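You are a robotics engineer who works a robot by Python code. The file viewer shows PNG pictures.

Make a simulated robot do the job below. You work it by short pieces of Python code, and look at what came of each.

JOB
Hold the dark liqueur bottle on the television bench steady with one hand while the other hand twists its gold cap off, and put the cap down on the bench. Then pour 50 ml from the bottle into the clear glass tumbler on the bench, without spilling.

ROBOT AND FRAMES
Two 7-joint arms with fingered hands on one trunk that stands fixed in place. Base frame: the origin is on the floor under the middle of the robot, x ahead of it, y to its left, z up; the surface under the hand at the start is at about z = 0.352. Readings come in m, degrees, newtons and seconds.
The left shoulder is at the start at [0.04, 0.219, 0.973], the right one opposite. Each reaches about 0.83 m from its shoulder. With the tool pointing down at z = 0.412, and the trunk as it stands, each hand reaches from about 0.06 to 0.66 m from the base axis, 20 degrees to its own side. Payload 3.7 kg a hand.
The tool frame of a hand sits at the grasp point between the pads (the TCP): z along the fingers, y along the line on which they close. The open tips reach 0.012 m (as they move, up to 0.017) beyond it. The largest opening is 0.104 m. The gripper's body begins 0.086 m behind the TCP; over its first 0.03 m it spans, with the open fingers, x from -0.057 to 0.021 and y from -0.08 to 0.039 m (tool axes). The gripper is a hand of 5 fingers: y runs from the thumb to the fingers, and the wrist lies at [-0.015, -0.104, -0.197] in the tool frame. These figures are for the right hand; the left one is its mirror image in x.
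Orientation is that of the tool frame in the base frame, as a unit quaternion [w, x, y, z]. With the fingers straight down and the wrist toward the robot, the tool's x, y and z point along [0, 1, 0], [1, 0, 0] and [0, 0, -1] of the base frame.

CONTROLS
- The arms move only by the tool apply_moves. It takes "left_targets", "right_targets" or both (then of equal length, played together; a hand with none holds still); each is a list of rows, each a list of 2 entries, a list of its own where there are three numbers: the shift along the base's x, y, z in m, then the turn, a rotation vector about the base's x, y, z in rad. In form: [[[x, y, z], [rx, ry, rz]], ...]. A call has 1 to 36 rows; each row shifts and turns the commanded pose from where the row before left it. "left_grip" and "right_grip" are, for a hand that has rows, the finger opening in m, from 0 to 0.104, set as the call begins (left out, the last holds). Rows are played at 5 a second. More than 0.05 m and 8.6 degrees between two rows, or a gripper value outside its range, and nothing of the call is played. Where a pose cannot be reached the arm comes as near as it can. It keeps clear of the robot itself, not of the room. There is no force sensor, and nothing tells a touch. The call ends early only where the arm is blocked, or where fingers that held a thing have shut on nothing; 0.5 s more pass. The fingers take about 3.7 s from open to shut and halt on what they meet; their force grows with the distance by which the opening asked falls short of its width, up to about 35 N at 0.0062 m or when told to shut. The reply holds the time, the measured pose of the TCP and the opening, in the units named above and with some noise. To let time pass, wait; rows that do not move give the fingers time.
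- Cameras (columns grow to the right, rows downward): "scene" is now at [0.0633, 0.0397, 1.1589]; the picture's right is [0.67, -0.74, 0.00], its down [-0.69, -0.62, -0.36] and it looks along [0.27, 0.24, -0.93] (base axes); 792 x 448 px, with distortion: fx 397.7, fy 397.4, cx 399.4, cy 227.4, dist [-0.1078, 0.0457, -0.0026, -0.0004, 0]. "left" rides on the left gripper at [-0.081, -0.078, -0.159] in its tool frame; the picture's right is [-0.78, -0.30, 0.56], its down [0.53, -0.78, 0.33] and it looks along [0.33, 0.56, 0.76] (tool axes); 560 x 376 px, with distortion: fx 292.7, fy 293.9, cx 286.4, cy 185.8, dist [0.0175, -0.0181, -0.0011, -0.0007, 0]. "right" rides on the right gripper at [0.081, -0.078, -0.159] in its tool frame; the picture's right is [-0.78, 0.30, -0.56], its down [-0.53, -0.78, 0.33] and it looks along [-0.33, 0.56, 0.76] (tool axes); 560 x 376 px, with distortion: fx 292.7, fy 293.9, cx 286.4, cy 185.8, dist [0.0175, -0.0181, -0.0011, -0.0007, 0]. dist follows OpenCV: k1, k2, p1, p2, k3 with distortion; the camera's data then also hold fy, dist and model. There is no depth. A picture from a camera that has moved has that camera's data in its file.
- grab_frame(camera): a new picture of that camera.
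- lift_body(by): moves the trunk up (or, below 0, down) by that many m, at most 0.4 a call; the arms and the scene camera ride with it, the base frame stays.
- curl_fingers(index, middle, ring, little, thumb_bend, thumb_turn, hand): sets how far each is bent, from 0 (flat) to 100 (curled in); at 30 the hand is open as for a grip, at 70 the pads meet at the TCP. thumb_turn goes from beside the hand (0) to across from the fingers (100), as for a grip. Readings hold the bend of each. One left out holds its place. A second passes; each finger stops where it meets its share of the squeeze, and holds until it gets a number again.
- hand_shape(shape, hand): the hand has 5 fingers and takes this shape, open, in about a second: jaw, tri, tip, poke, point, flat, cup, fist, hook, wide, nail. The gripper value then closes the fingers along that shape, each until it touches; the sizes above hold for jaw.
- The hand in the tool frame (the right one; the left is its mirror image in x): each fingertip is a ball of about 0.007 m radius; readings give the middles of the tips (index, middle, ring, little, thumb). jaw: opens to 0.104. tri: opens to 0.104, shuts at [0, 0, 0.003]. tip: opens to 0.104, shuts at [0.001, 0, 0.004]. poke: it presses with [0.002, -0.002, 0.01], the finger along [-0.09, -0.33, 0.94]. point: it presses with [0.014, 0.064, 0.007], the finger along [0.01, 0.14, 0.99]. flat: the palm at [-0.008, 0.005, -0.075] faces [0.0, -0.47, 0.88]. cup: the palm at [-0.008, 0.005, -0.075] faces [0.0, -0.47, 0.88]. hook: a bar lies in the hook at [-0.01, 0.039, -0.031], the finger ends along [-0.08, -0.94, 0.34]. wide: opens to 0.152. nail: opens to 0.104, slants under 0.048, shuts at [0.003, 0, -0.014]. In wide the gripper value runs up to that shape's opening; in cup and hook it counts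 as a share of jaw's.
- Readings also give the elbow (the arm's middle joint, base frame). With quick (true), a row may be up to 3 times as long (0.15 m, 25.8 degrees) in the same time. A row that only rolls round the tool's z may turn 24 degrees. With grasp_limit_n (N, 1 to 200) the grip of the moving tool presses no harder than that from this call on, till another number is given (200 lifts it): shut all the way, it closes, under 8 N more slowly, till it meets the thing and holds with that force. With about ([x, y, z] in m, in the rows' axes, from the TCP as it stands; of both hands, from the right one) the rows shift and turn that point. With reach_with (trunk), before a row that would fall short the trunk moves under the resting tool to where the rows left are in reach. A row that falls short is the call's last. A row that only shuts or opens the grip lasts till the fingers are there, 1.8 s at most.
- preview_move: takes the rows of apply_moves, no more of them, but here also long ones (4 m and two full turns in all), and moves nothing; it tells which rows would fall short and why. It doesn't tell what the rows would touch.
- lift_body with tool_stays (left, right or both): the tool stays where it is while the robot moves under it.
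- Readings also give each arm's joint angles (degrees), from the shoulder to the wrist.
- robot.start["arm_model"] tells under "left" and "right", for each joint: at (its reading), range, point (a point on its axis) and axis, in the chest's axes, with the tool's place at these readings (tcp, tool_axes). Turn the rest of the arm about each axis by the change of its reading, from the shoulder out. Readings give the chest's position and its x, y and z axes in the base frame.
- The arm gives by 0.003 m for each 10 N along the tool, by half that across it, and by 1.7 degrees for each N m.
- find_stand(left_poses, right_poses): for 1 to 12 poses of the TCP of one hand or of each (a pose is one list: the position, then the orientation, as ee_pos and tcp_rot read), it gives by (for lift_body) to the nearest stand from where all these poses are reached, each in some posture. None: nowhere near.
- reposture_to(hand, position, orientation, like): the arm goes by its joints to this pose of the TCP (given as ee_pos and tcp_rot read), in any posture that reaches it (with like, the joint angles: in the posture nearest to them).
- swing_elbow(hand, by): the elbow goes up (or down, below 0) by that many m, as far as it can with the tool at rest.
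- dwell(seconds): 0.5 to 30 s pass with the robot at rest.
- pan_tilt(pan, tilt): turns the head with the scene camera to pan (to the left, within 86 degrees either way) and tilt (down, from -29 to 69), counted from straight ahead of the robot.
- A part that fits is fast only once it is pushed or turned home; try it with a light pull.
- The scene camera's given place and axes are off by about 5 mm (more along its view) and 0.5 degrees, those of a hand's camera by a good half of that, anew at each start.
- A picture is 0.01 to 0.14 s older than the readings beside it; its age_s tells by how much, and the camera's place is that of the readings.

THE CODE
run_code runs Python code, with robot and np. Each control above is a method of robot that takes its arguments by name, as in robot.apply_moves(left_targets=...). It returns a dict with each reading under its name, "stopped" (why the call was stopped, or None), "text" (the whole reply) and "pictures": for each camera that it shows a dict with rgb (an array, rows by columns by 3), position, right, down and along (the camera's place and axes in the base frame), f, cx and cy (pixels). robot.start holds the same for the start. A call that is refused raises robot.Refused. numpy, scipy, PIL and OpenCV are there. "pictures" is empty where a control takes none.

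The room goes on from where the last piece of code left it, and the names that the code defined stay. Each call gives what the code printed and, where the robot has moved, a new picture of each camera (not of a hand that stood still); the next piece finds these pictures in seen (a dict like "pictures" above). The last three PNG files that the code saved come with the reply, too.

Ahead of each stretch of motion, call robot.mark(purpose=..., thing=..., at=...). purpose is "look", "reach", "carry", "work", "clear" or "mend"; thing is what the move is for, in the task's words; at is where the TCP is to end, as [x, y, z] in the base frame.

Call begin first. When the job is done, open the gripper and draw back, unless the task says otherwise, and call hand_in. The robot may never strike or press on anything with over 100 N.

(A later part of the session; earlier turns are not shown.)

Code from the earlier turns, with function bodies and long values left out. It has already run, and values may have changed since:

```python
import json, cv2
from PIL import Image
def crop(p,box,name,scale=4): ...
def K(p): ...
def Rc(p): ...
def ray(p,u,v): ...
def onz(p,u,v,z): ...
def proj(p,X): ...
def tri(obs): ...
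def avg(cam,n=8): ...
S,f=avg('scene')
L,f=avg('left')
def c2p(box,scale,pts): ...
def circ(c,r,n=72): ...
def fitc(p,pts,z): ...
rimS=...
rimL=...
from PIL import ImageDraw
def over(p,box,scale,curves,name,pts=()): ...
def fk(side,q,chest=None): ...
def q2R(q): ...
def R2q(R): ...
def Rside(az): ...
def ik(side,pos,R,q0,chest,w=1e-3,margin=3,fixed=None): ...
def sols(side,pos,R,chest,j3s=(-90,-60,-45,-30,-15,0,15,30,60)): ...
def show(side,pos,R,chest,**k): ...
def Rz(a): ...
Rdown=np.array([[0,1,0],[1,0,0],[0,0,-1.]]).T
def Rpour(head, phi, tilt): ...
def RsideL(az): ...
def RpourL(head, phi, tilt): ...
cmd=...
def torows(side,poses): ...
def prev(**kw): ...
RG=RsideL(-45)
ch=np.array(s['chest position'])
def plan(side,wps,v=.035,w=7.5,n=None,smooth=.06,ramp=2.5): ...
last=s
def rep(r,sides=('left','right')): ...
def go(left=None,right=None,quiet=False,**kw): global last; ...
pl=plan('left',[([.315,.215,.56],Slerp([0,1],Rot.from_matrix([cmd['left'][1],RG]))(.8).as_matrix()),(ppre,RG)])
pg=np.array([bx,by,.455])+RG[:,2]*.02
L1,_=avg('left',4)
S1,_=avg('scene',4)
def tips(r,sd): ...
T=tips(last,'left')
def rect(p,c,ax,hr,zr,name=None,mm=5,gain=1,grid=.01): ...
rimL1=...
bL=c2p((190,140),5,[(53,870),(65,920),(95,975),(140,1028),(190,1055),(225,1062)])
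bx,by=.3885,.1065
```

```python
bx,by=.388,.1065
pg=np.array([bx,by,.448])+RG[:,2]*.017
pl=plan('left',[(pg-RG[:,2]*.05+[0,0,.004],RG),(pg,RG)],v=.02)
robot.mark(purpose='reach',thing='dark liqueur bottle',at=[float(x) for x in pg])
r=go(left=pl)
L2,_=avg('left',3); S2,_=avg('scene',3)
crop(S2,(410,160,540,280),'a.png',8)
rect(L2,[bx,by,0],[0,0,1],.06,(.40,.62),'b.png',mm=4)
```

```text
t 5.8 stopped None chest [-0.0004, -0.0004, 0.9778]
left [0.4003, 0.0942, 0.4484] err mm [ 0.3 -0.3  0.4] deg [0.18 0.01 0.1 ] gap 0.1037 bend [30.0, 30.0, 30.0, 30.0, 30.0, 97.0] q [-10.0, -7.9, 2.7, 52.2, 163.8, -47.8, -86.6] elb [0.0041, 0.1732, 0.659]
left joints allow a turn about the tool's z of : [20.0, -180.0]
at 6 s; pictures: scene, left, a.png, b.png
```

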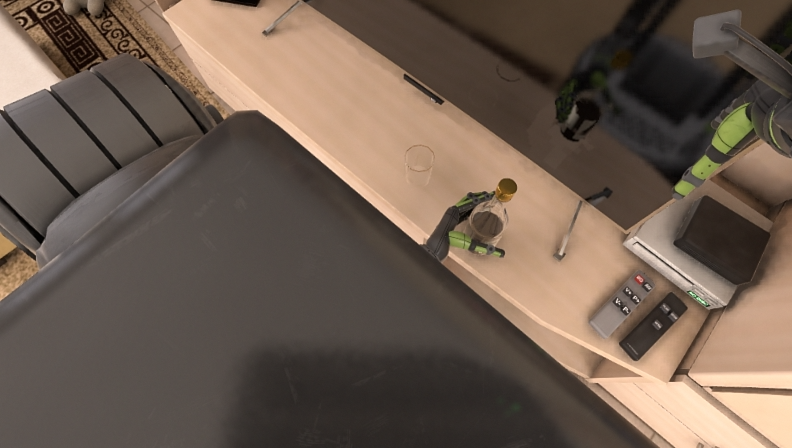

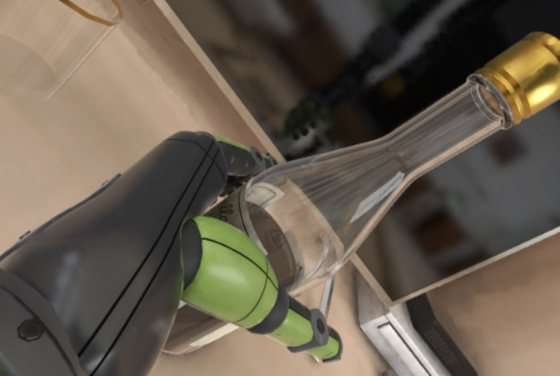

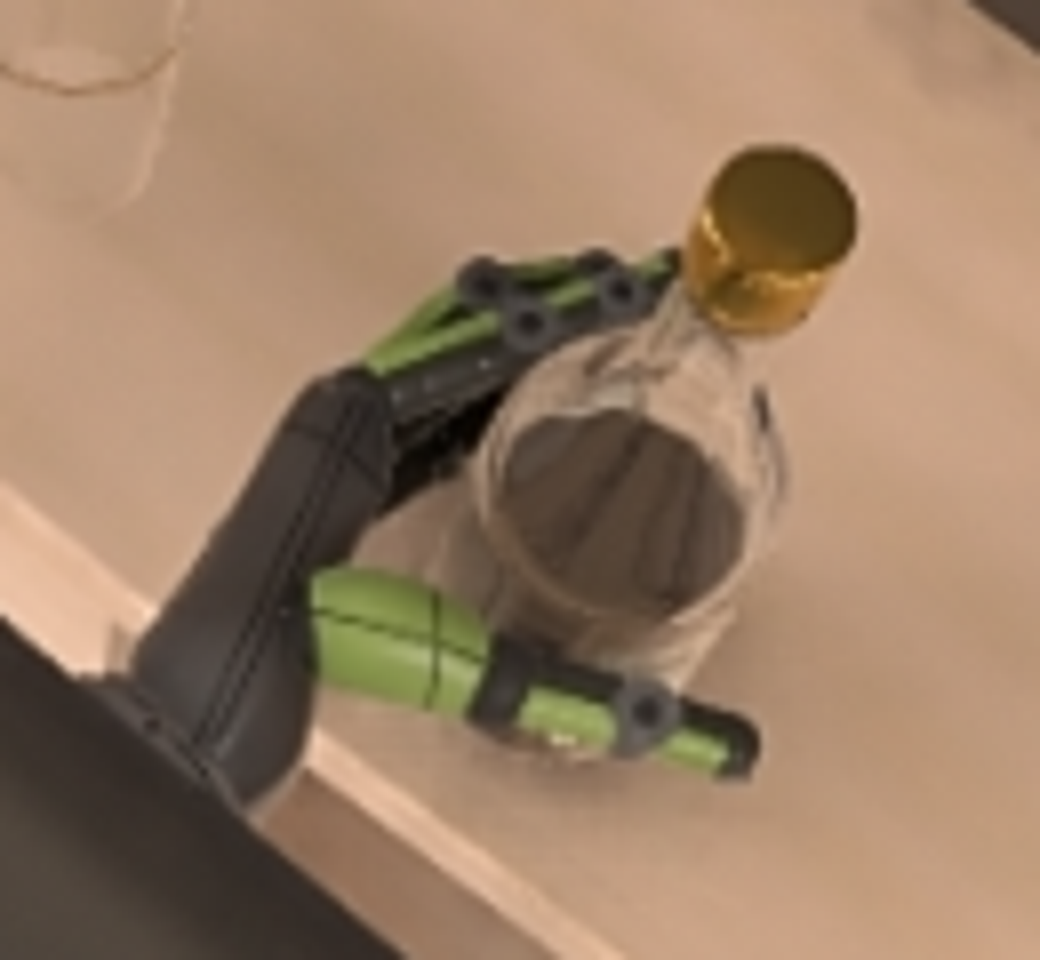

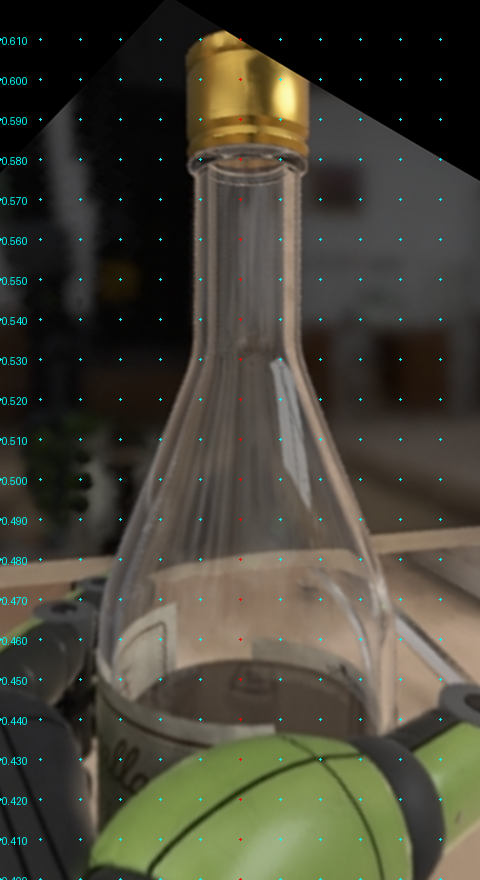

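```python
mouth_t=np.array([-.153,0,-.017])
G=np.array([.414,.305,.435])
for head,phi in [(-90,37),(-105,37),(-120,37),(-105,25),(-120,45)]:
    R=RpourL(head,phi,90); p=G+[0,0,.035]-R@mouth_t
    print('pour',head,phi,p)
    for q,pts in sols('left',p,R,ch,j3s=(-20,0,20,40)):
        if q[5]<0: print('   ',q.round(),pts[3].round(2),pts[5].round(2))
    seq=[(pg+[-.02,0,.12],RG),([.40,.36,.56],RpourL(head,phi,10))]+[(G+[0,0,dz]-RpourL(head,phi,t)@mouth_t,RpourL(head,phi,t)) for t,dz in [(60,.09),(75,.05),(90,.035),(105,.035),(60,.09)]]+[([.40,.36,.56],RpourL(head,phi,10)),(pg+[-.02,0,.12],RG),(pg,RG)]
    prev(left=seq)
```

```text
pour -90 37 [0.4276 0.458  0.4598]
    [  -7.   38.  -20.   51. -148.  -49. -167.] [0.03 0.41 0.72] [0.21 0.47 0.5 ]
    [  -7.   20.   20.   51.  156.  -48. -141.] [0.02 0.33 0.68] [0.21 0.47 0.5 ]
    [  -2.   12.   40.   51.  128.  -54. -130.] [0.05 0.3  0.67] [0.21 0.47 0.5 ]
every row is in reach
pour -105 37 [0.4667 0.4493 0.4598]
    [  12.   30.    0.   22.  159.  -67. -140.] [0.12 0.38 0.71] [0.26 0.52 0.5 ]
    [  13.   27.   20.   22.  137.  -69. -136.] [0.12 0.37 0.7 ] [0.26 0.52 0.5 ]
    [  15.   23.   40.   22.  116.  -72. -133.] [0.13 0.36 0.7 ] [0.26 0.52 0.5 ]
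left hand would fall short: row 3, 4, 5, 7, 9 (row 3: the arm is stretched; short by 0.018 m and 6.0 degrees; another posture of the arm reaches the last pose; with reach_with the robot looks for a place from which the rows are in reach)
pour -120 37 [0.5023 0.4307 0.4598]
left hand would fall short: row 3, 4, 5, 6, 7, 8 (row 3: joint 4 at its end (1 is at the shoulder); short by 0.069 m and 22.0 degrees; another posture of the arm reaches the last pose; with reach_with the robot looks for a place from which the rows are in reach)
pour -105 25 [0.4685 0.4488 0.4628]
left hand would fall short: row 3, 4, 5, 6, 7, 8 (row 3: the arm is stretched; short by 0.033 m and 10.0 degrees; another posture of the arm reaches the last pose; with reach_with the robot looks for a place from which the rows are in reach)
pour -120 45 [0.5009 0.4315 0.458 ]
left hand would fall short: row 3, 4, 5, 7, 8, 9 (row 3: joint 4 at its end (1 is at the shoulder); short by 0.072 m and 23.0 degrees; another posture of the arm reaches the last pose; with reach_with the robot looks for a place from which the rows are in reach)
at 6 s; pictures: scene
```

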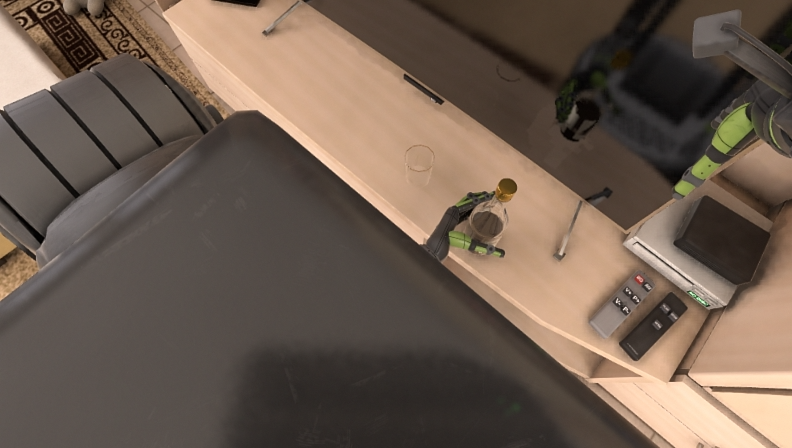

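```python
robot.mark(purpose='work',thing='hold the dark liqueur bottle steady',at=[float(x) for x in pg])
r=go(left=[(pg,RG)],left_grip=0.0)
print(r['left_fingertips'])
L3,_=avg('left',3); S3,_=avg('scene',3)
crop(S3,(410,160,540,280),'a.png',8)
rect(L3,[bx,by,0],[0,0,1],.06,(.40,.62),'b.png',mm=4)
```

```text
t 8.8 stopped None chest [-0.0006, -0.0005, 0.9778]
left [0.4007, 0.0939, 0.4484] err mm [ 0.7 -0.6  0.4] deg [ 0.52 -0.22 -0.  ] gap 0.0495 bend [49.0, 49.0, 48.0, 43.0, 55.0, 99.0] q [-9.5, -7.9, 2.9, 51.3, 163.7, -48.5, -87.0] elb [0.0094, 0.1757, 0.6599]
left joints allow a turn about the tool's z of : [20.0, -180.0]
[[-0.006, 0.0335, 0.0042], [0.0116, 0.0341, 0.0048], [0.0274, 0.036, -0.0001], [0.0438, 0.0456, -0.0127], [-0.0025, -0.0352, 0.0024]]
at 9 s; pictures: scene, left, a.png, b.png
```

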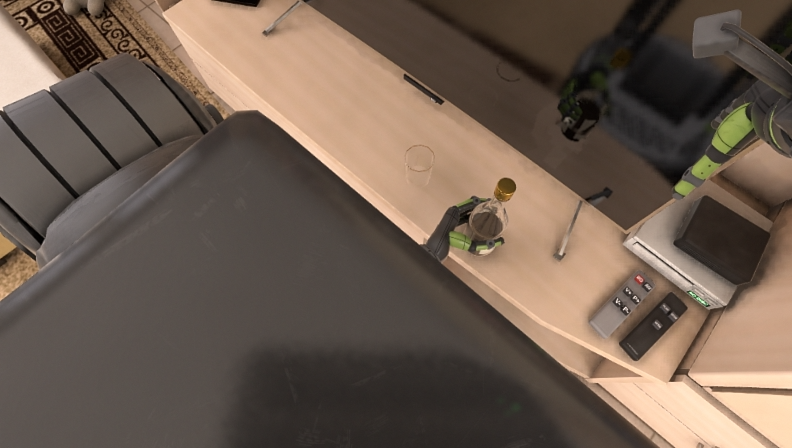

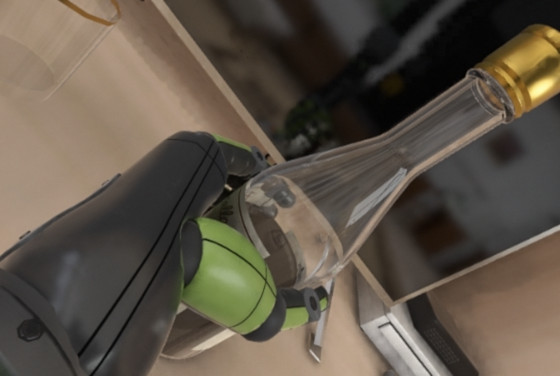

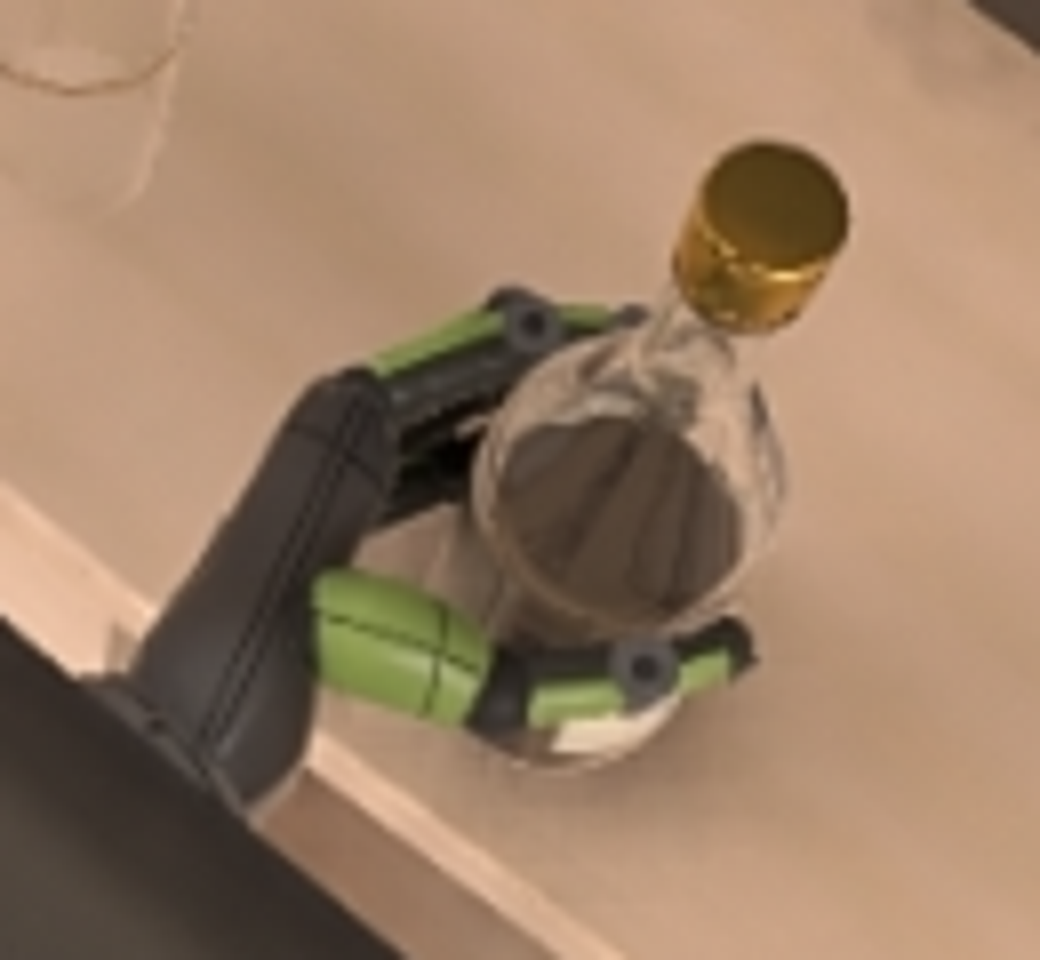

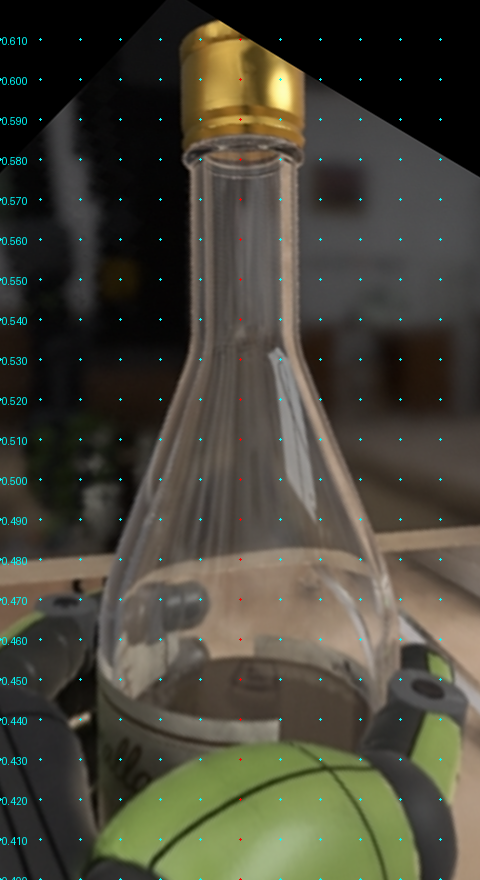

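```python
def Sfix(p):
    q=dict(p); q['cx']=p['cx']+2.2; q['cy']=p['cy']+1.6; return q
u,v=c2p((410,160),8,[(773,208)])[0]
for z in [.60,.604,.608]: print(onz(Sfix(S3),u,v,z))
# bead centre from the left views
def fromrect(p,c,h,z):
    c=np.array([c[0],c[1],0.]); d=c-p['position']; d[2]=0; d/=np.linalg.norm(d); X=c+np.cross(d,[0,0,1])*h+[0,0,z]; return (p,*proj(p,X)[0])
print(tri([fromrect(L1,(.3885,.1065),.0006,.576),fromrect(L2,(.388,.1065),.0018,.5778)]))
o=fromrect(L3,(.388,.1065),.0008,.580); d=ray(*o)
for t in [.165,.168,.171,.174]: print(L3['position']+d*t)
cap=np.array([.3875,.1085,.605])
def cappose(a,dz=0,c=None):
    R=Rz(a)@Rdown; return ((cap if c is None else c)+[0,0,-.009+dz]+R[:,0]*.002,R)
for a0 in [-60,-70,-75]:
    pr=plan('right',[cappose(a0,.06)])
    print(a0,len(pr)); prev(right=pr+[cappose(a0)]+[cappose(a0+10*i) for i in range(1,21)])
```

```text
[0.3905 0.1085 0.6   ]
[0.3882 0.1079 0.604 ]
[0.3858 0.1074 0.608 ]
(array([0.3856, 0.1062, 0.5765]), [array([1.5, 0.6]), array([-2.6, -0.7])])
[0.384  0.1068 0.5788]
[0.3867 0.106  0.5797]
[0.3895 0.1053 0.5805]
[0.3923 0.1045 0.5814]
-60 11
right hand would fall short: row 30, 31, 32 (row 30: joint 3, 5 at its end (1 is at the shoulder); short by 0.002 m and 10.0 degrees; another posture of the arm reaches the last pose; with reach_with the robot looks for a place from which the rows are in reach)
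-70 12
right hand would fall short: row 32, 33 (row 32: joint 3, 5 at its end (1 is at the shoulder); short by 0.002 m and 10.0 degrees; another posture of the arm reaches the last pose; with reach_with the robot looks for a place from which the rows are in reach)
-75 13
right hand would fall short: row 14, 33, 34 (row 14: the arm would meet the robot's body; short by 0.013 m and 0.0 degrees; another posture of the arm reaches the last pose; with reach_with the robot looks for a place from which the rows are in reach)
at 9 s; pictures: scene
```

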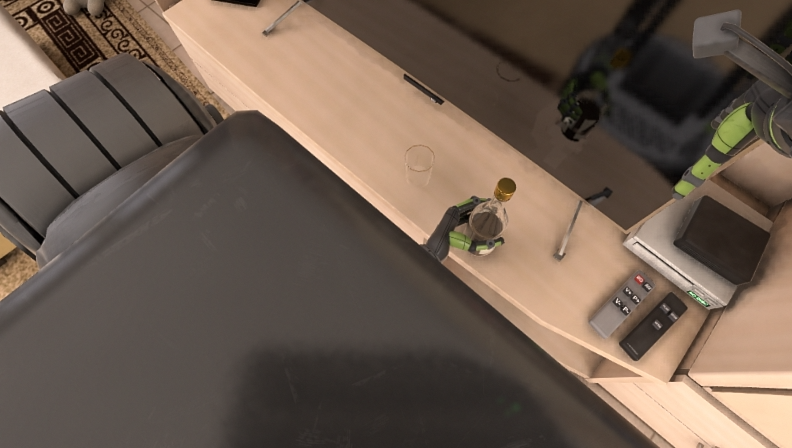

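```python
cap=np.array([.387,.107,.605])
robot.mark(purpose='reach',thing='gold cap',at=[float(x) for x in cappose(-60)[0]])
r=robot.hand_shape(shape='tri',hand='right')
pr=plan('right',[cappose(-55,.075),cappose(-60,.03)])
r=go(right=pr,right_grip=.056)
print(r['right_fingertips'])
R4,_=avg('right',3); L4,_=avg('left',3); S4,_=avg('scene',3)
T=tips(r,'right')
cc=[circ(cap,.0152),circ(cap-[0,0,.025],.0152)]
over(R4,(180,120,400,340),5,cc,'a.png',pts=T)
over(Sfix(S4),(440,110,580,250),7,cc,'b.png',pts=T)
over(L4,(420,0,560,150),6,cc,'c.png',pts=T)
```

```text
t 13.3 stopped None chest [-0.0012, 0.0008, 0.9773]
right [0.3877, 0.1074, 0.6231] err mm [-1.  -0.6 -2.9] deg [-0.22 -0.06  0.13] gap 0.0552 bend [49.0, 48.0, 95.0, 96.0, 50.0, 100.0] q [70.4, -18.9, -100.6, 70.4, -124.0, 113.2, -29.8] elb [0.3149, -0.0979, 0.8719]
right joints allow a turn about the tool's z of : [10.0, -150.0]
[[0.0086, 0.0352, 0.0038], [-0.0096, 0.0348, 0.004], [-0.0247, -0.0076, -0.0545], [-0.036, -0.0075, -0.0624], [0.0008, -0.0356, 0.0037]]
at 13 s; pictures: scene, right, a.png, b.png, c.png
```

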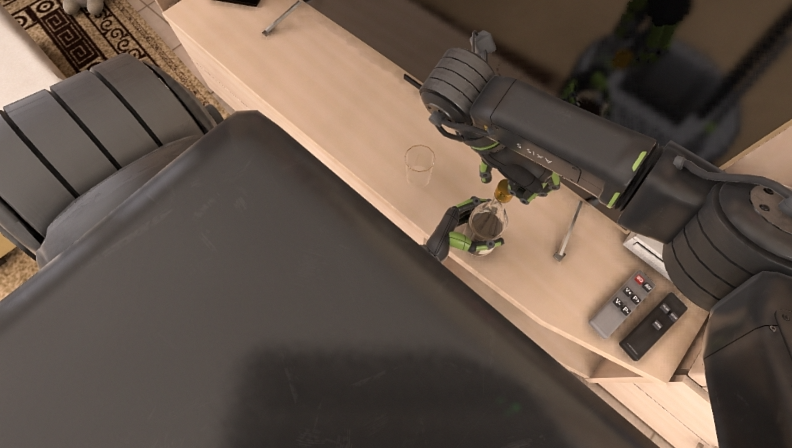

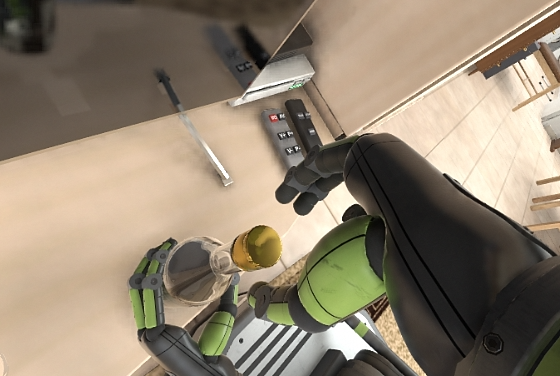

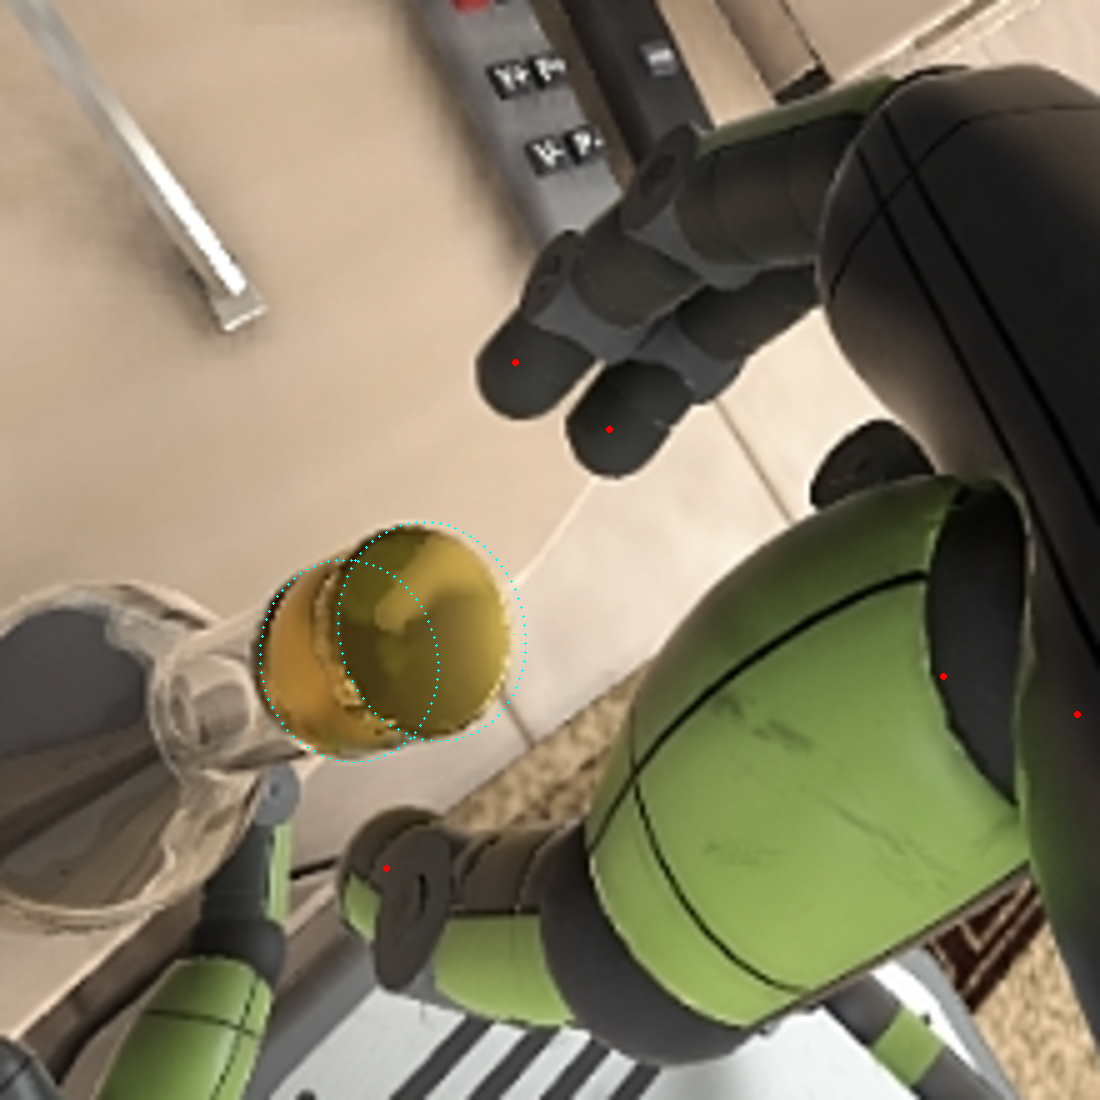

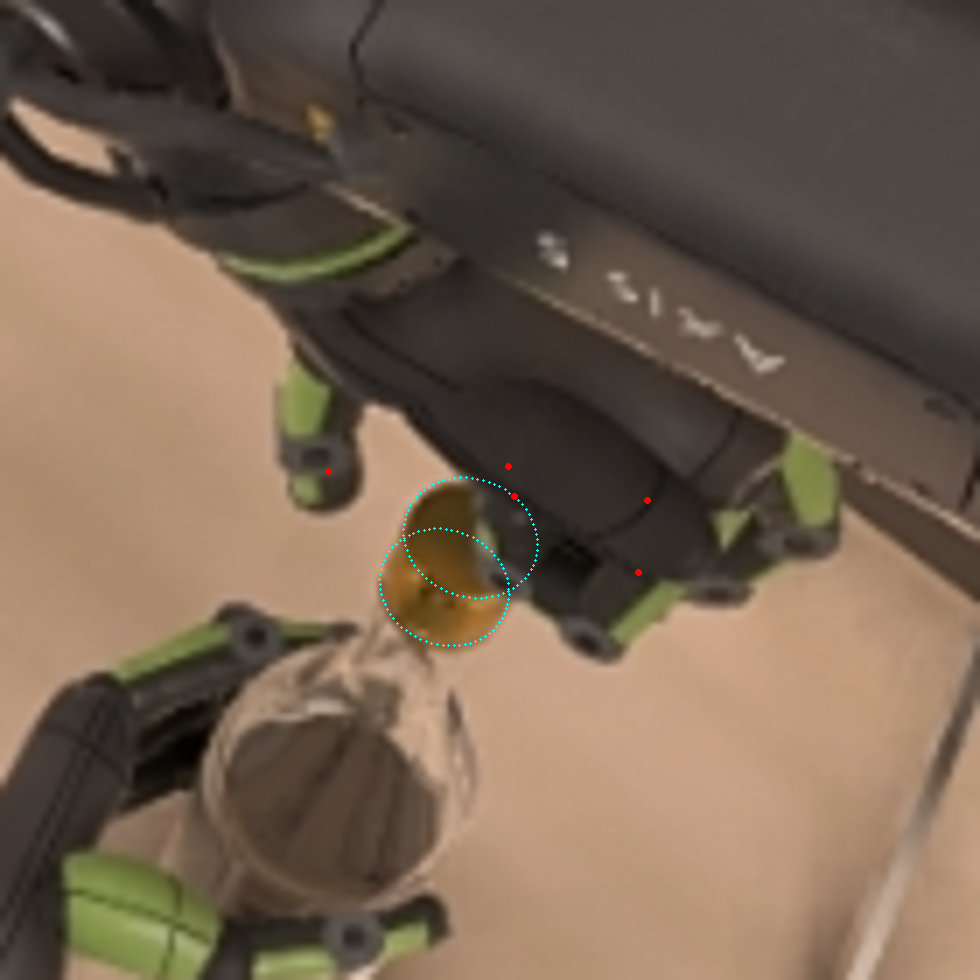

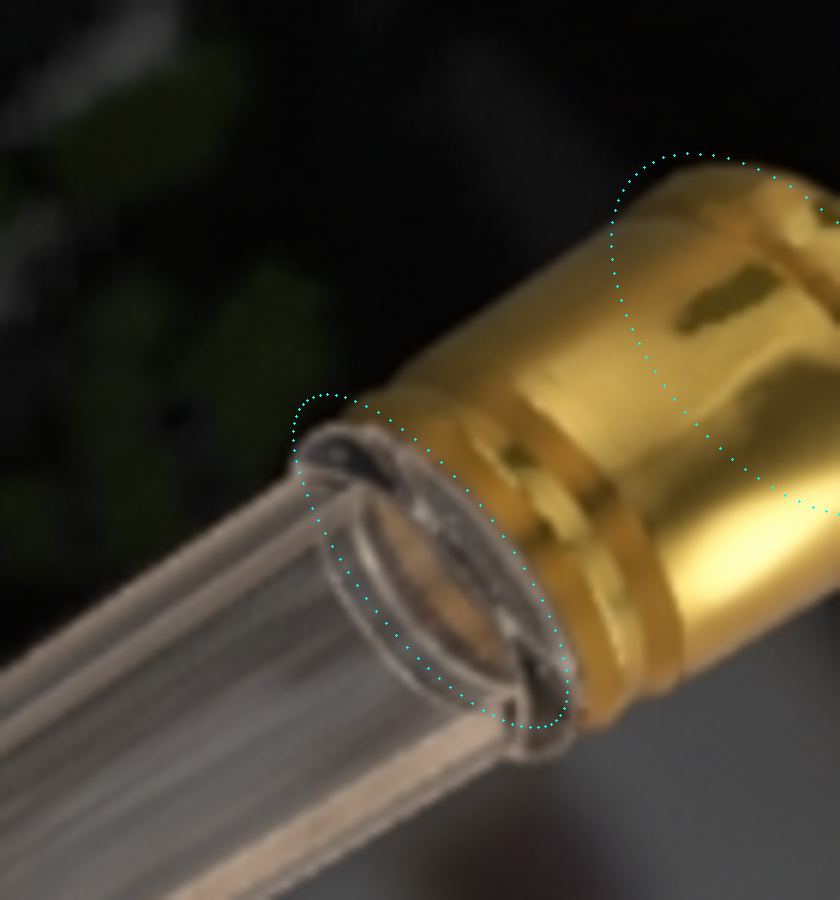

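```python
cap=np.array([.3885,.1067,.605])
def cappose(a,dz=0,c=None):
    R=Rz(a)@Rdown; return ((cap if c is None else c)+[0,0,-.009+dz],R)
r=go(right=plan('right',[cappose(-60)],v=.012,ramp=1.5))
r=go(right=[cappose(-60)],right_grip=0.0)
rep(r,['left']); print(r['right_fingertips'])
R5,_=avg('right',3); L5,_=avg('left',3)
T=tips(r,'right')
over(R5,(200,120,420,340),4,[],'a.png',pts=T)
over(L5,(420,0,560,150),6,cc,'c.png',pts=T)
```

```text
t 14.6 stopped None chest [0.0, 0.0001, 0.9778]
right [0.3887, 0.1041, 0.5944] err mm [ 0.2 -2.6 -1.6] deg [-0.33 -0.09  0.02] gap 0.0552 bend [49.0, 48.0, 95.0, 96.0, 50.0, 100.0] q [65.4, -18.9, -100.7, 67.1, -129.6, 111.6, -31.8] elb [0.306, -0.0996, 0.8496]
right joints allow a turn about the tool's z of : [10.0, -150.0]
t 16.9 stopped None chest [0.0, 0.0001, 0.9778]
right [0.3883, 0.1043, 0.5944] err mm [-0.2 -2.4 -1.6] deg [-0.22 -0.06  0.13] gap 0.0217 bend [62.0, 64.0, 99.0, 99.0, 59.0, 100.0] q [65.4, -18.9, -100.7, 67.2, -129.6, 111.6, -31.8] elb [0.306, -0.0996, 0.8496]
right joints allow a turn about the tool's z of : [10.0, -150.0]
t 16.9 stopped None chest [0.0, 0.0001, 0.9778]
left [0.4001, 0.0949, 0.4489] err mm [0.1 0.4 0.9] deg [ 0.33 -0.05  0.1 ] gap 0.0491 bend [49.0, 49.0, 48.0, 41.0, 55.0, 100.0] q [-9.7, -8.0, 2.9, 51.4, 163.7, -48.3, -86.9] elb [0.0073, 0.1759, 0.6603]
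right joints allow a turn about the tool's z of : [10.0, -150.0]
[[0.0079, 0.0172, 0.0037], [-0.0091, 0.0167, 0.0033], [-0.0254, -0.009, -0.0614], [-0.0368, -0.0076, -0.0664], [0.0003, -0.0211, 0.0028]]
at 17 s; pictures: scene, right, a.png, c.png
```

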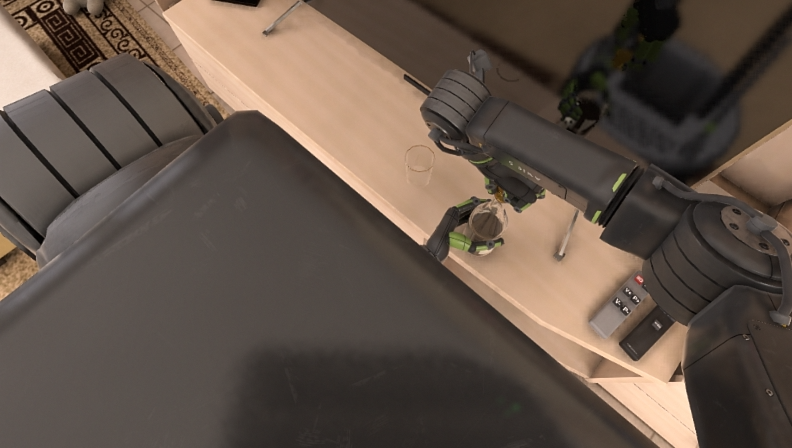

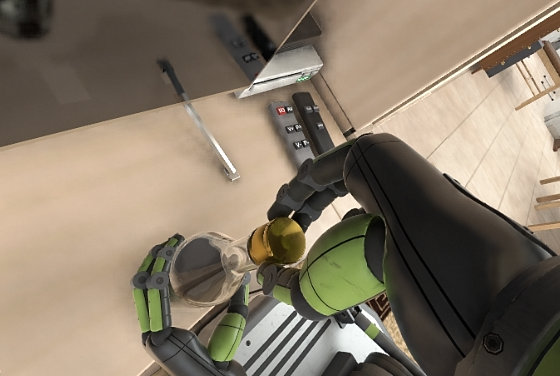

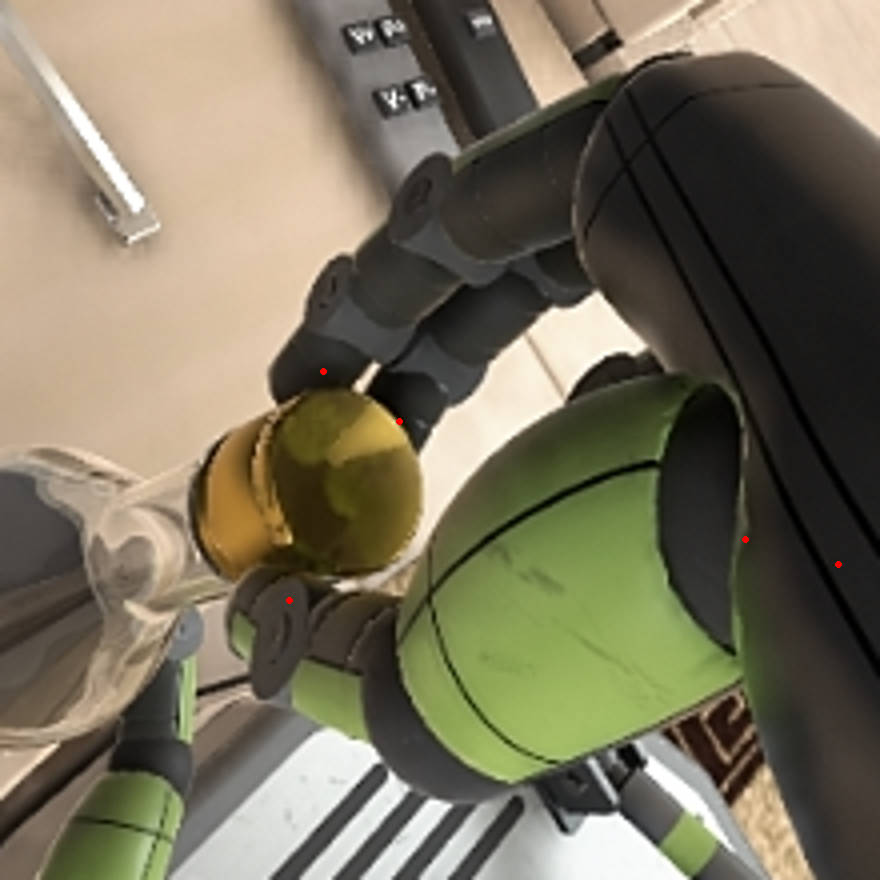

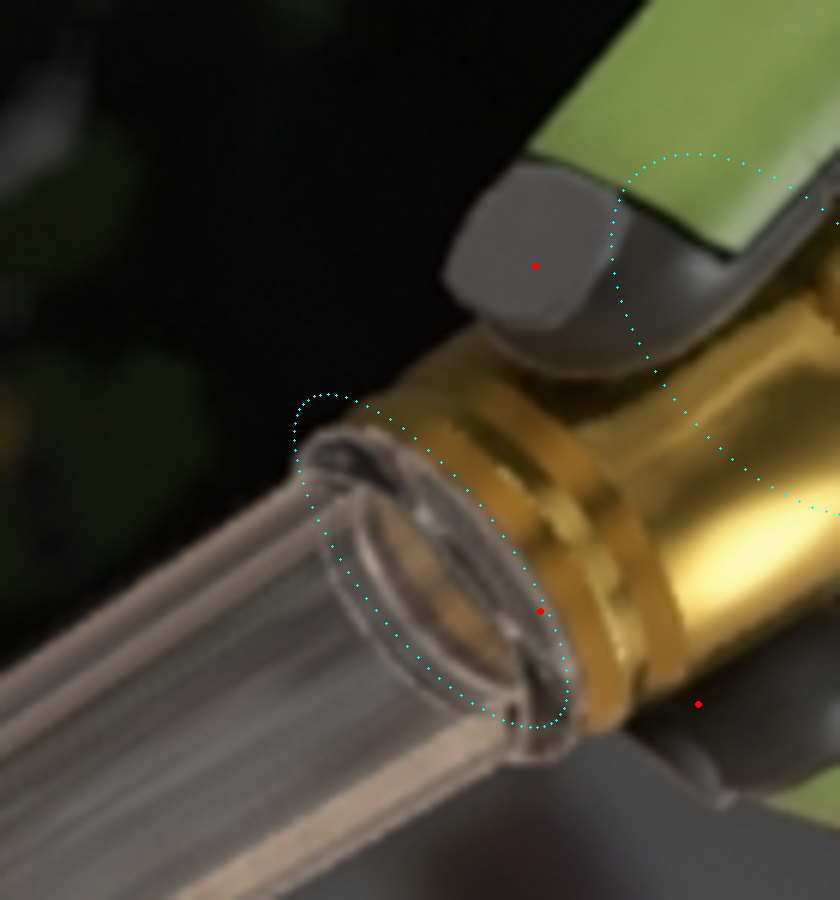

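```python
cap=np.array([.3882,.106,.605])
def twist(a0,a1,dz0,dz1,rate=12,ramp=2.5):
    n=int(np.ceil(abs(a1-a0)/rate+ramp)); k=np.arange(n)+.5; sp=np.minimum(1,np.minimum(k,n-k)/ramp); f=np.cumsum(sp)/sp.sum()
    off=cmd['right'][0]-cappose(a0,dz0)[0]
    out=[]
    for x in f:
        p,R=cappose(a0+(a1-a0)*x,dz0+(dz1-dz0)*x); out.append((p+off*(1-x),R))
    return out
robot.mark(purpose='work',thing='twist the gold cap off',at=[float(x) for x in cappose(100,.001)[0]])
try: r=go(right=twist(-60,100,0,.001))
except robot.Refused as e:
    print(e); r=go(right=twist(-60,100,0,.001,rate=8.3))
rep(r,['left']); print(r['right_fingertips'])
R6,_=avg('right',3); L6,_=avg('left',3)
T=tips(r,'right')
over(R6,(200,120,420,340),4,[],'a.png',pts=T)
over(L6,(420,0,560,150),6,cc,'c.png',pts=T)
```

```text
t 19.6 stopped stopped in row 9 (right hand): the held thing left the tool; the commanded pose is now the measured one chest [-0.0001, -0.0003, 0.9781]
right [0.3918, 0.1014, 0.5974] err mm [ 3.6 -4.6  0.4] deg [  0.33  -0.96 -75.6 ] gap 0.0009 bend [66.0, 72.0, 98.0, 99.0, 75.0, 100.0] q [76.6, 4.3, -112.6, 102.5, -149.4, 69.1, -86.1] elb [0.3472, -0.2262, 0.8927]
right joints allow a turn about the tool's z of : [100.0, -60.0]
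stopped in row 9 (right hand) : the held thing left the tool; the commanded pose is now the measured one
t 19.6 stopped stopped in row 9 (right hand): the held thing left the tool; the commanded pose is now the measured one chest [-0.0001, -0.0003, 0.9781]
left [0.3975, 0.1005, 0.4515] err mm [-2.5  6.   3.5] deg [ 0.02 -0.8   0.46] gap 0.0492 bend [49.0, 49.0, 48.0, 44.0, 55.0, 99.0] q [-10.0, -7.7, 3.4, 51.7, 163.9, -49.3, -86.4] elb [0.0042, 0.1784, 0.6592]
right joints allow a turn about the tool's z of : [100.0, -60.0]
stopped in row 9 (right hand) : the held thing left the tool; the commanded pose is now the measured one
[[0.0095, 0.0104, 0.0054], [-0.0099, 0.0012, 0.0019], [-0.0248, -0.0075, -0.0587], [-0.0368, -0.0084, -0.0649], [0.0019, 0.0035, -0.0007]]
at 20 s; pictures: scene, right, left, a.png, c.png
```

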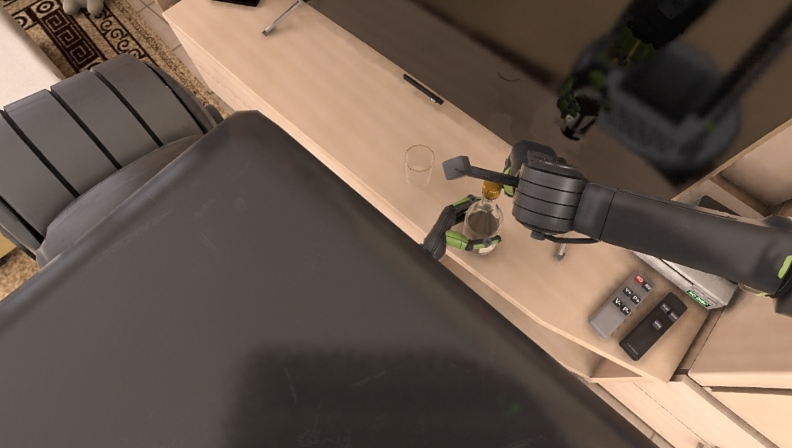

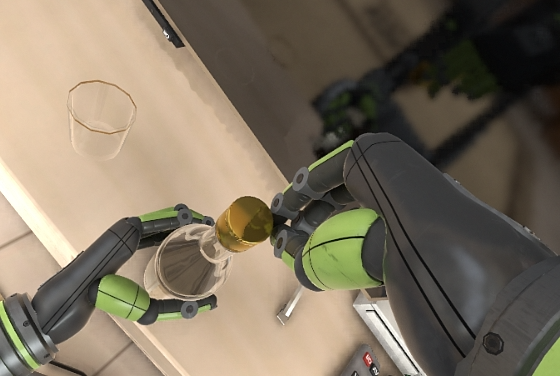

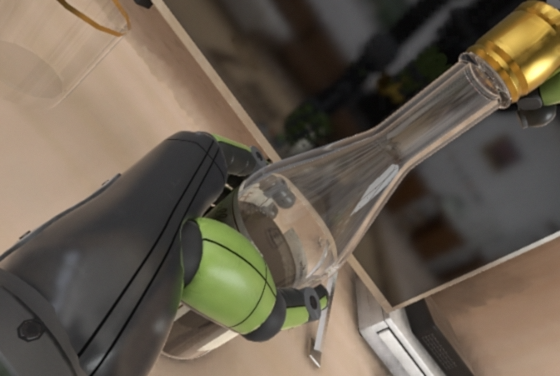

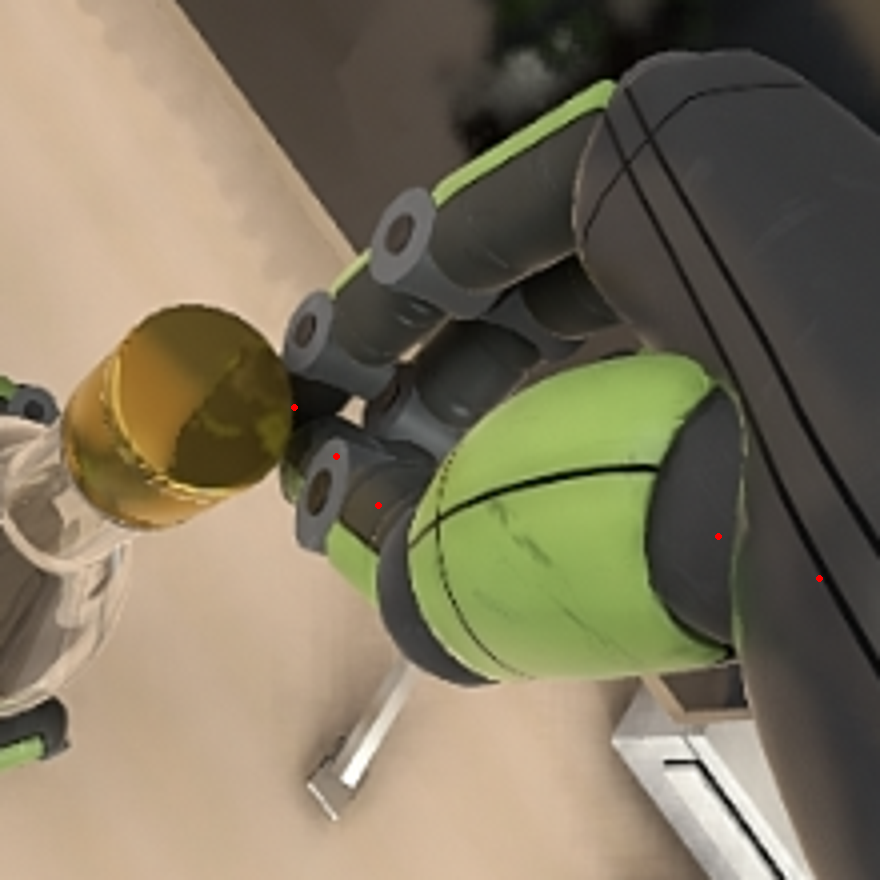

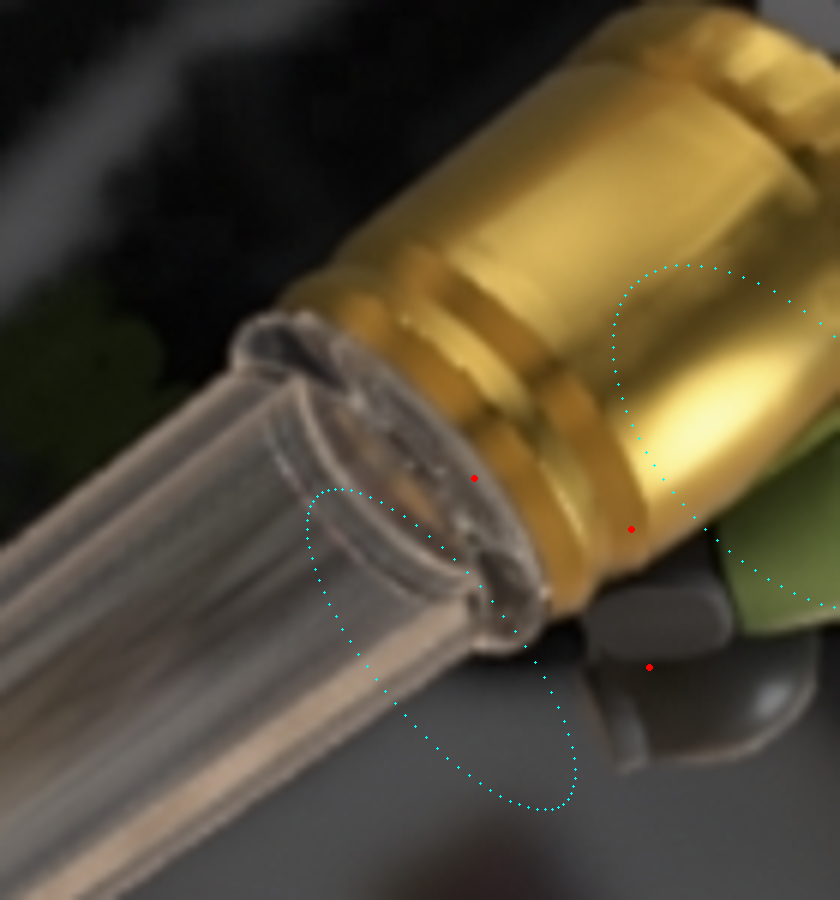

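```python
print(r['text'])
r6=r
def sync(sd,r=None):
    r=r or last; cmd[sd]=[np.array(r[sd+'_ee_pos']),q2R(r[sd+'_tcp_rot'])]
sync('right')
robot.mark(purpose='mend',thing='gold cap',at=[float(x) for x in cmd['right'][0]])
r=go(right=[tuple(cmd['right'])],right_grip=.056)
rep(r,['left']); print(r['right_fingertips'],r['left_fingertips'])
R7,_=avg('right',3); L7,_=avg('left',3); S7,_=avg('scene',3)
over(R7,(120,140,360,340),5,cc,'a.png',pts=tips(r,'right'))
over(L7,(420,0,560,150),6,cc,'c.png')
rect(L7,[bx,by,0],[0,0,1],.06,(.40,.62),'b.png',mm=4)
```

```text
t: 19.6
left_ee_pos: [0.3975, 0.1005, 0.4515]
left_tcp_rot: [0.659, 0.27, 0.65, -0.266]
left_finger_gap: 0.0492
left_shape: jaw
left_bend: [49.0, 49.0, 48.0, 44.0, 55.0, 99.0]
left_fingertips: [[-0.0061, 0.0337, 0.0028], [0.0118, 0.035, 0.0039], [0.0273, 0.0357, 0.0002], [0.0407, 0.043, -0.0133], [-0.0022, -0.0337, 0.0032]]
left_joint angles: [-10.0, -7.7, 3.4, 51.7, 163.9, -49.3, -86.4]
left_elbow: [0.0042, 0.1784, 0.6592]
right_ee_pos: [0.3918, 0.1014, 0.5974]
right_tcp_rot: [0.008, 0.542, 0.841, 0.002]
right_finger_gap: 0.0009
right_shape: tri
right_bend: [66.0, 72.0, 98.0, 99.0, 75.0, 100.0]
right_fingertips: [[0.0095, 0.0104, 0.0054], [-0.0099, 0.0012, 0.0019], [-0.0248, -0.0075, -0.0587], [-0.0368, -0.0084, -0.0649], [0.0019, 0.0035, -0.0007]]
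right_joint angles: [76.6, 4.3, -112.6, 102.5, -149.4, 69.1, -86.1]
right_elbow: [0.3472, -0.2262, 0.8927]
right joints allow a turn about the tool's z of: [100.0, -60.0]
trunk travel left (down, up): [-0.21, 0.261]
chest position: [-0.0001, -0.0003, 0.9781]
chest axes: [[1.0, -0.0005, 0.0002], [0.0005, 1.0, -0.0002], [-0.0002, 0.0002, 1.0]]
head pan, tilt: [41.9, 68.8]
stopped in row 9 (right hand): the held thing left the tool; the commanded pose is now the measured one
t 21.1 stopped None chest [-0.0, -0.0002, 0.9781]
right [0.391, 0.1021, 0.5965] err mm [-0.8  0.7 -0.9] deg [ 0.06  0.1  -0.06] gap 0.0567 bend [48.0, 49.0, 95.0, 96.0, 48.0, 100.0] q [76.5, 4.3, -112.6, 102.4, -149.3, 69.1, -86.0] elb [0.3469, -0.2243, 0.8921]
right joints allow a turn about the tool's z of : [100.0, -60.0]
t 21.1 stopped None chest [-0.0, -0.0002, 0.9781]
left [0.3995, 0.099, 0.4503] err mm [-0.5  4.5  2.3] deg [-0.22 -0.52  0.46] gap 0.0489 bend [49.0, 49.0, 48.0, 45.0, 55.0, 100.0] q [-10.0, -7.9, 3.3, 51.9, 163.8, -48.8, -86.3] elb [0.0046, 0.1781, 0.6619]
right joints allow a turn about the tool's z of : [100.0, -60.0]
[[0.0083, 0.0344, 0.0039], [-0.0083, 0.0349, 0.0038], [-0.0253, -0.0072, -0.0549], [-0.0368, -0.0095, -0.0622], [-0.0003, -0.036, 0.0031]] [[-0.0061, 0.0337, 0.0028], [0.0118, 0.035, 0.0039], [0.0273, 0.0357, 0.0002], [0.0417, 0.0427, -0.0131], [0.0003, -0.0341, 0.0022]]
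at 21 s; pictures: scene, right, a.png, c.png, b.png
```

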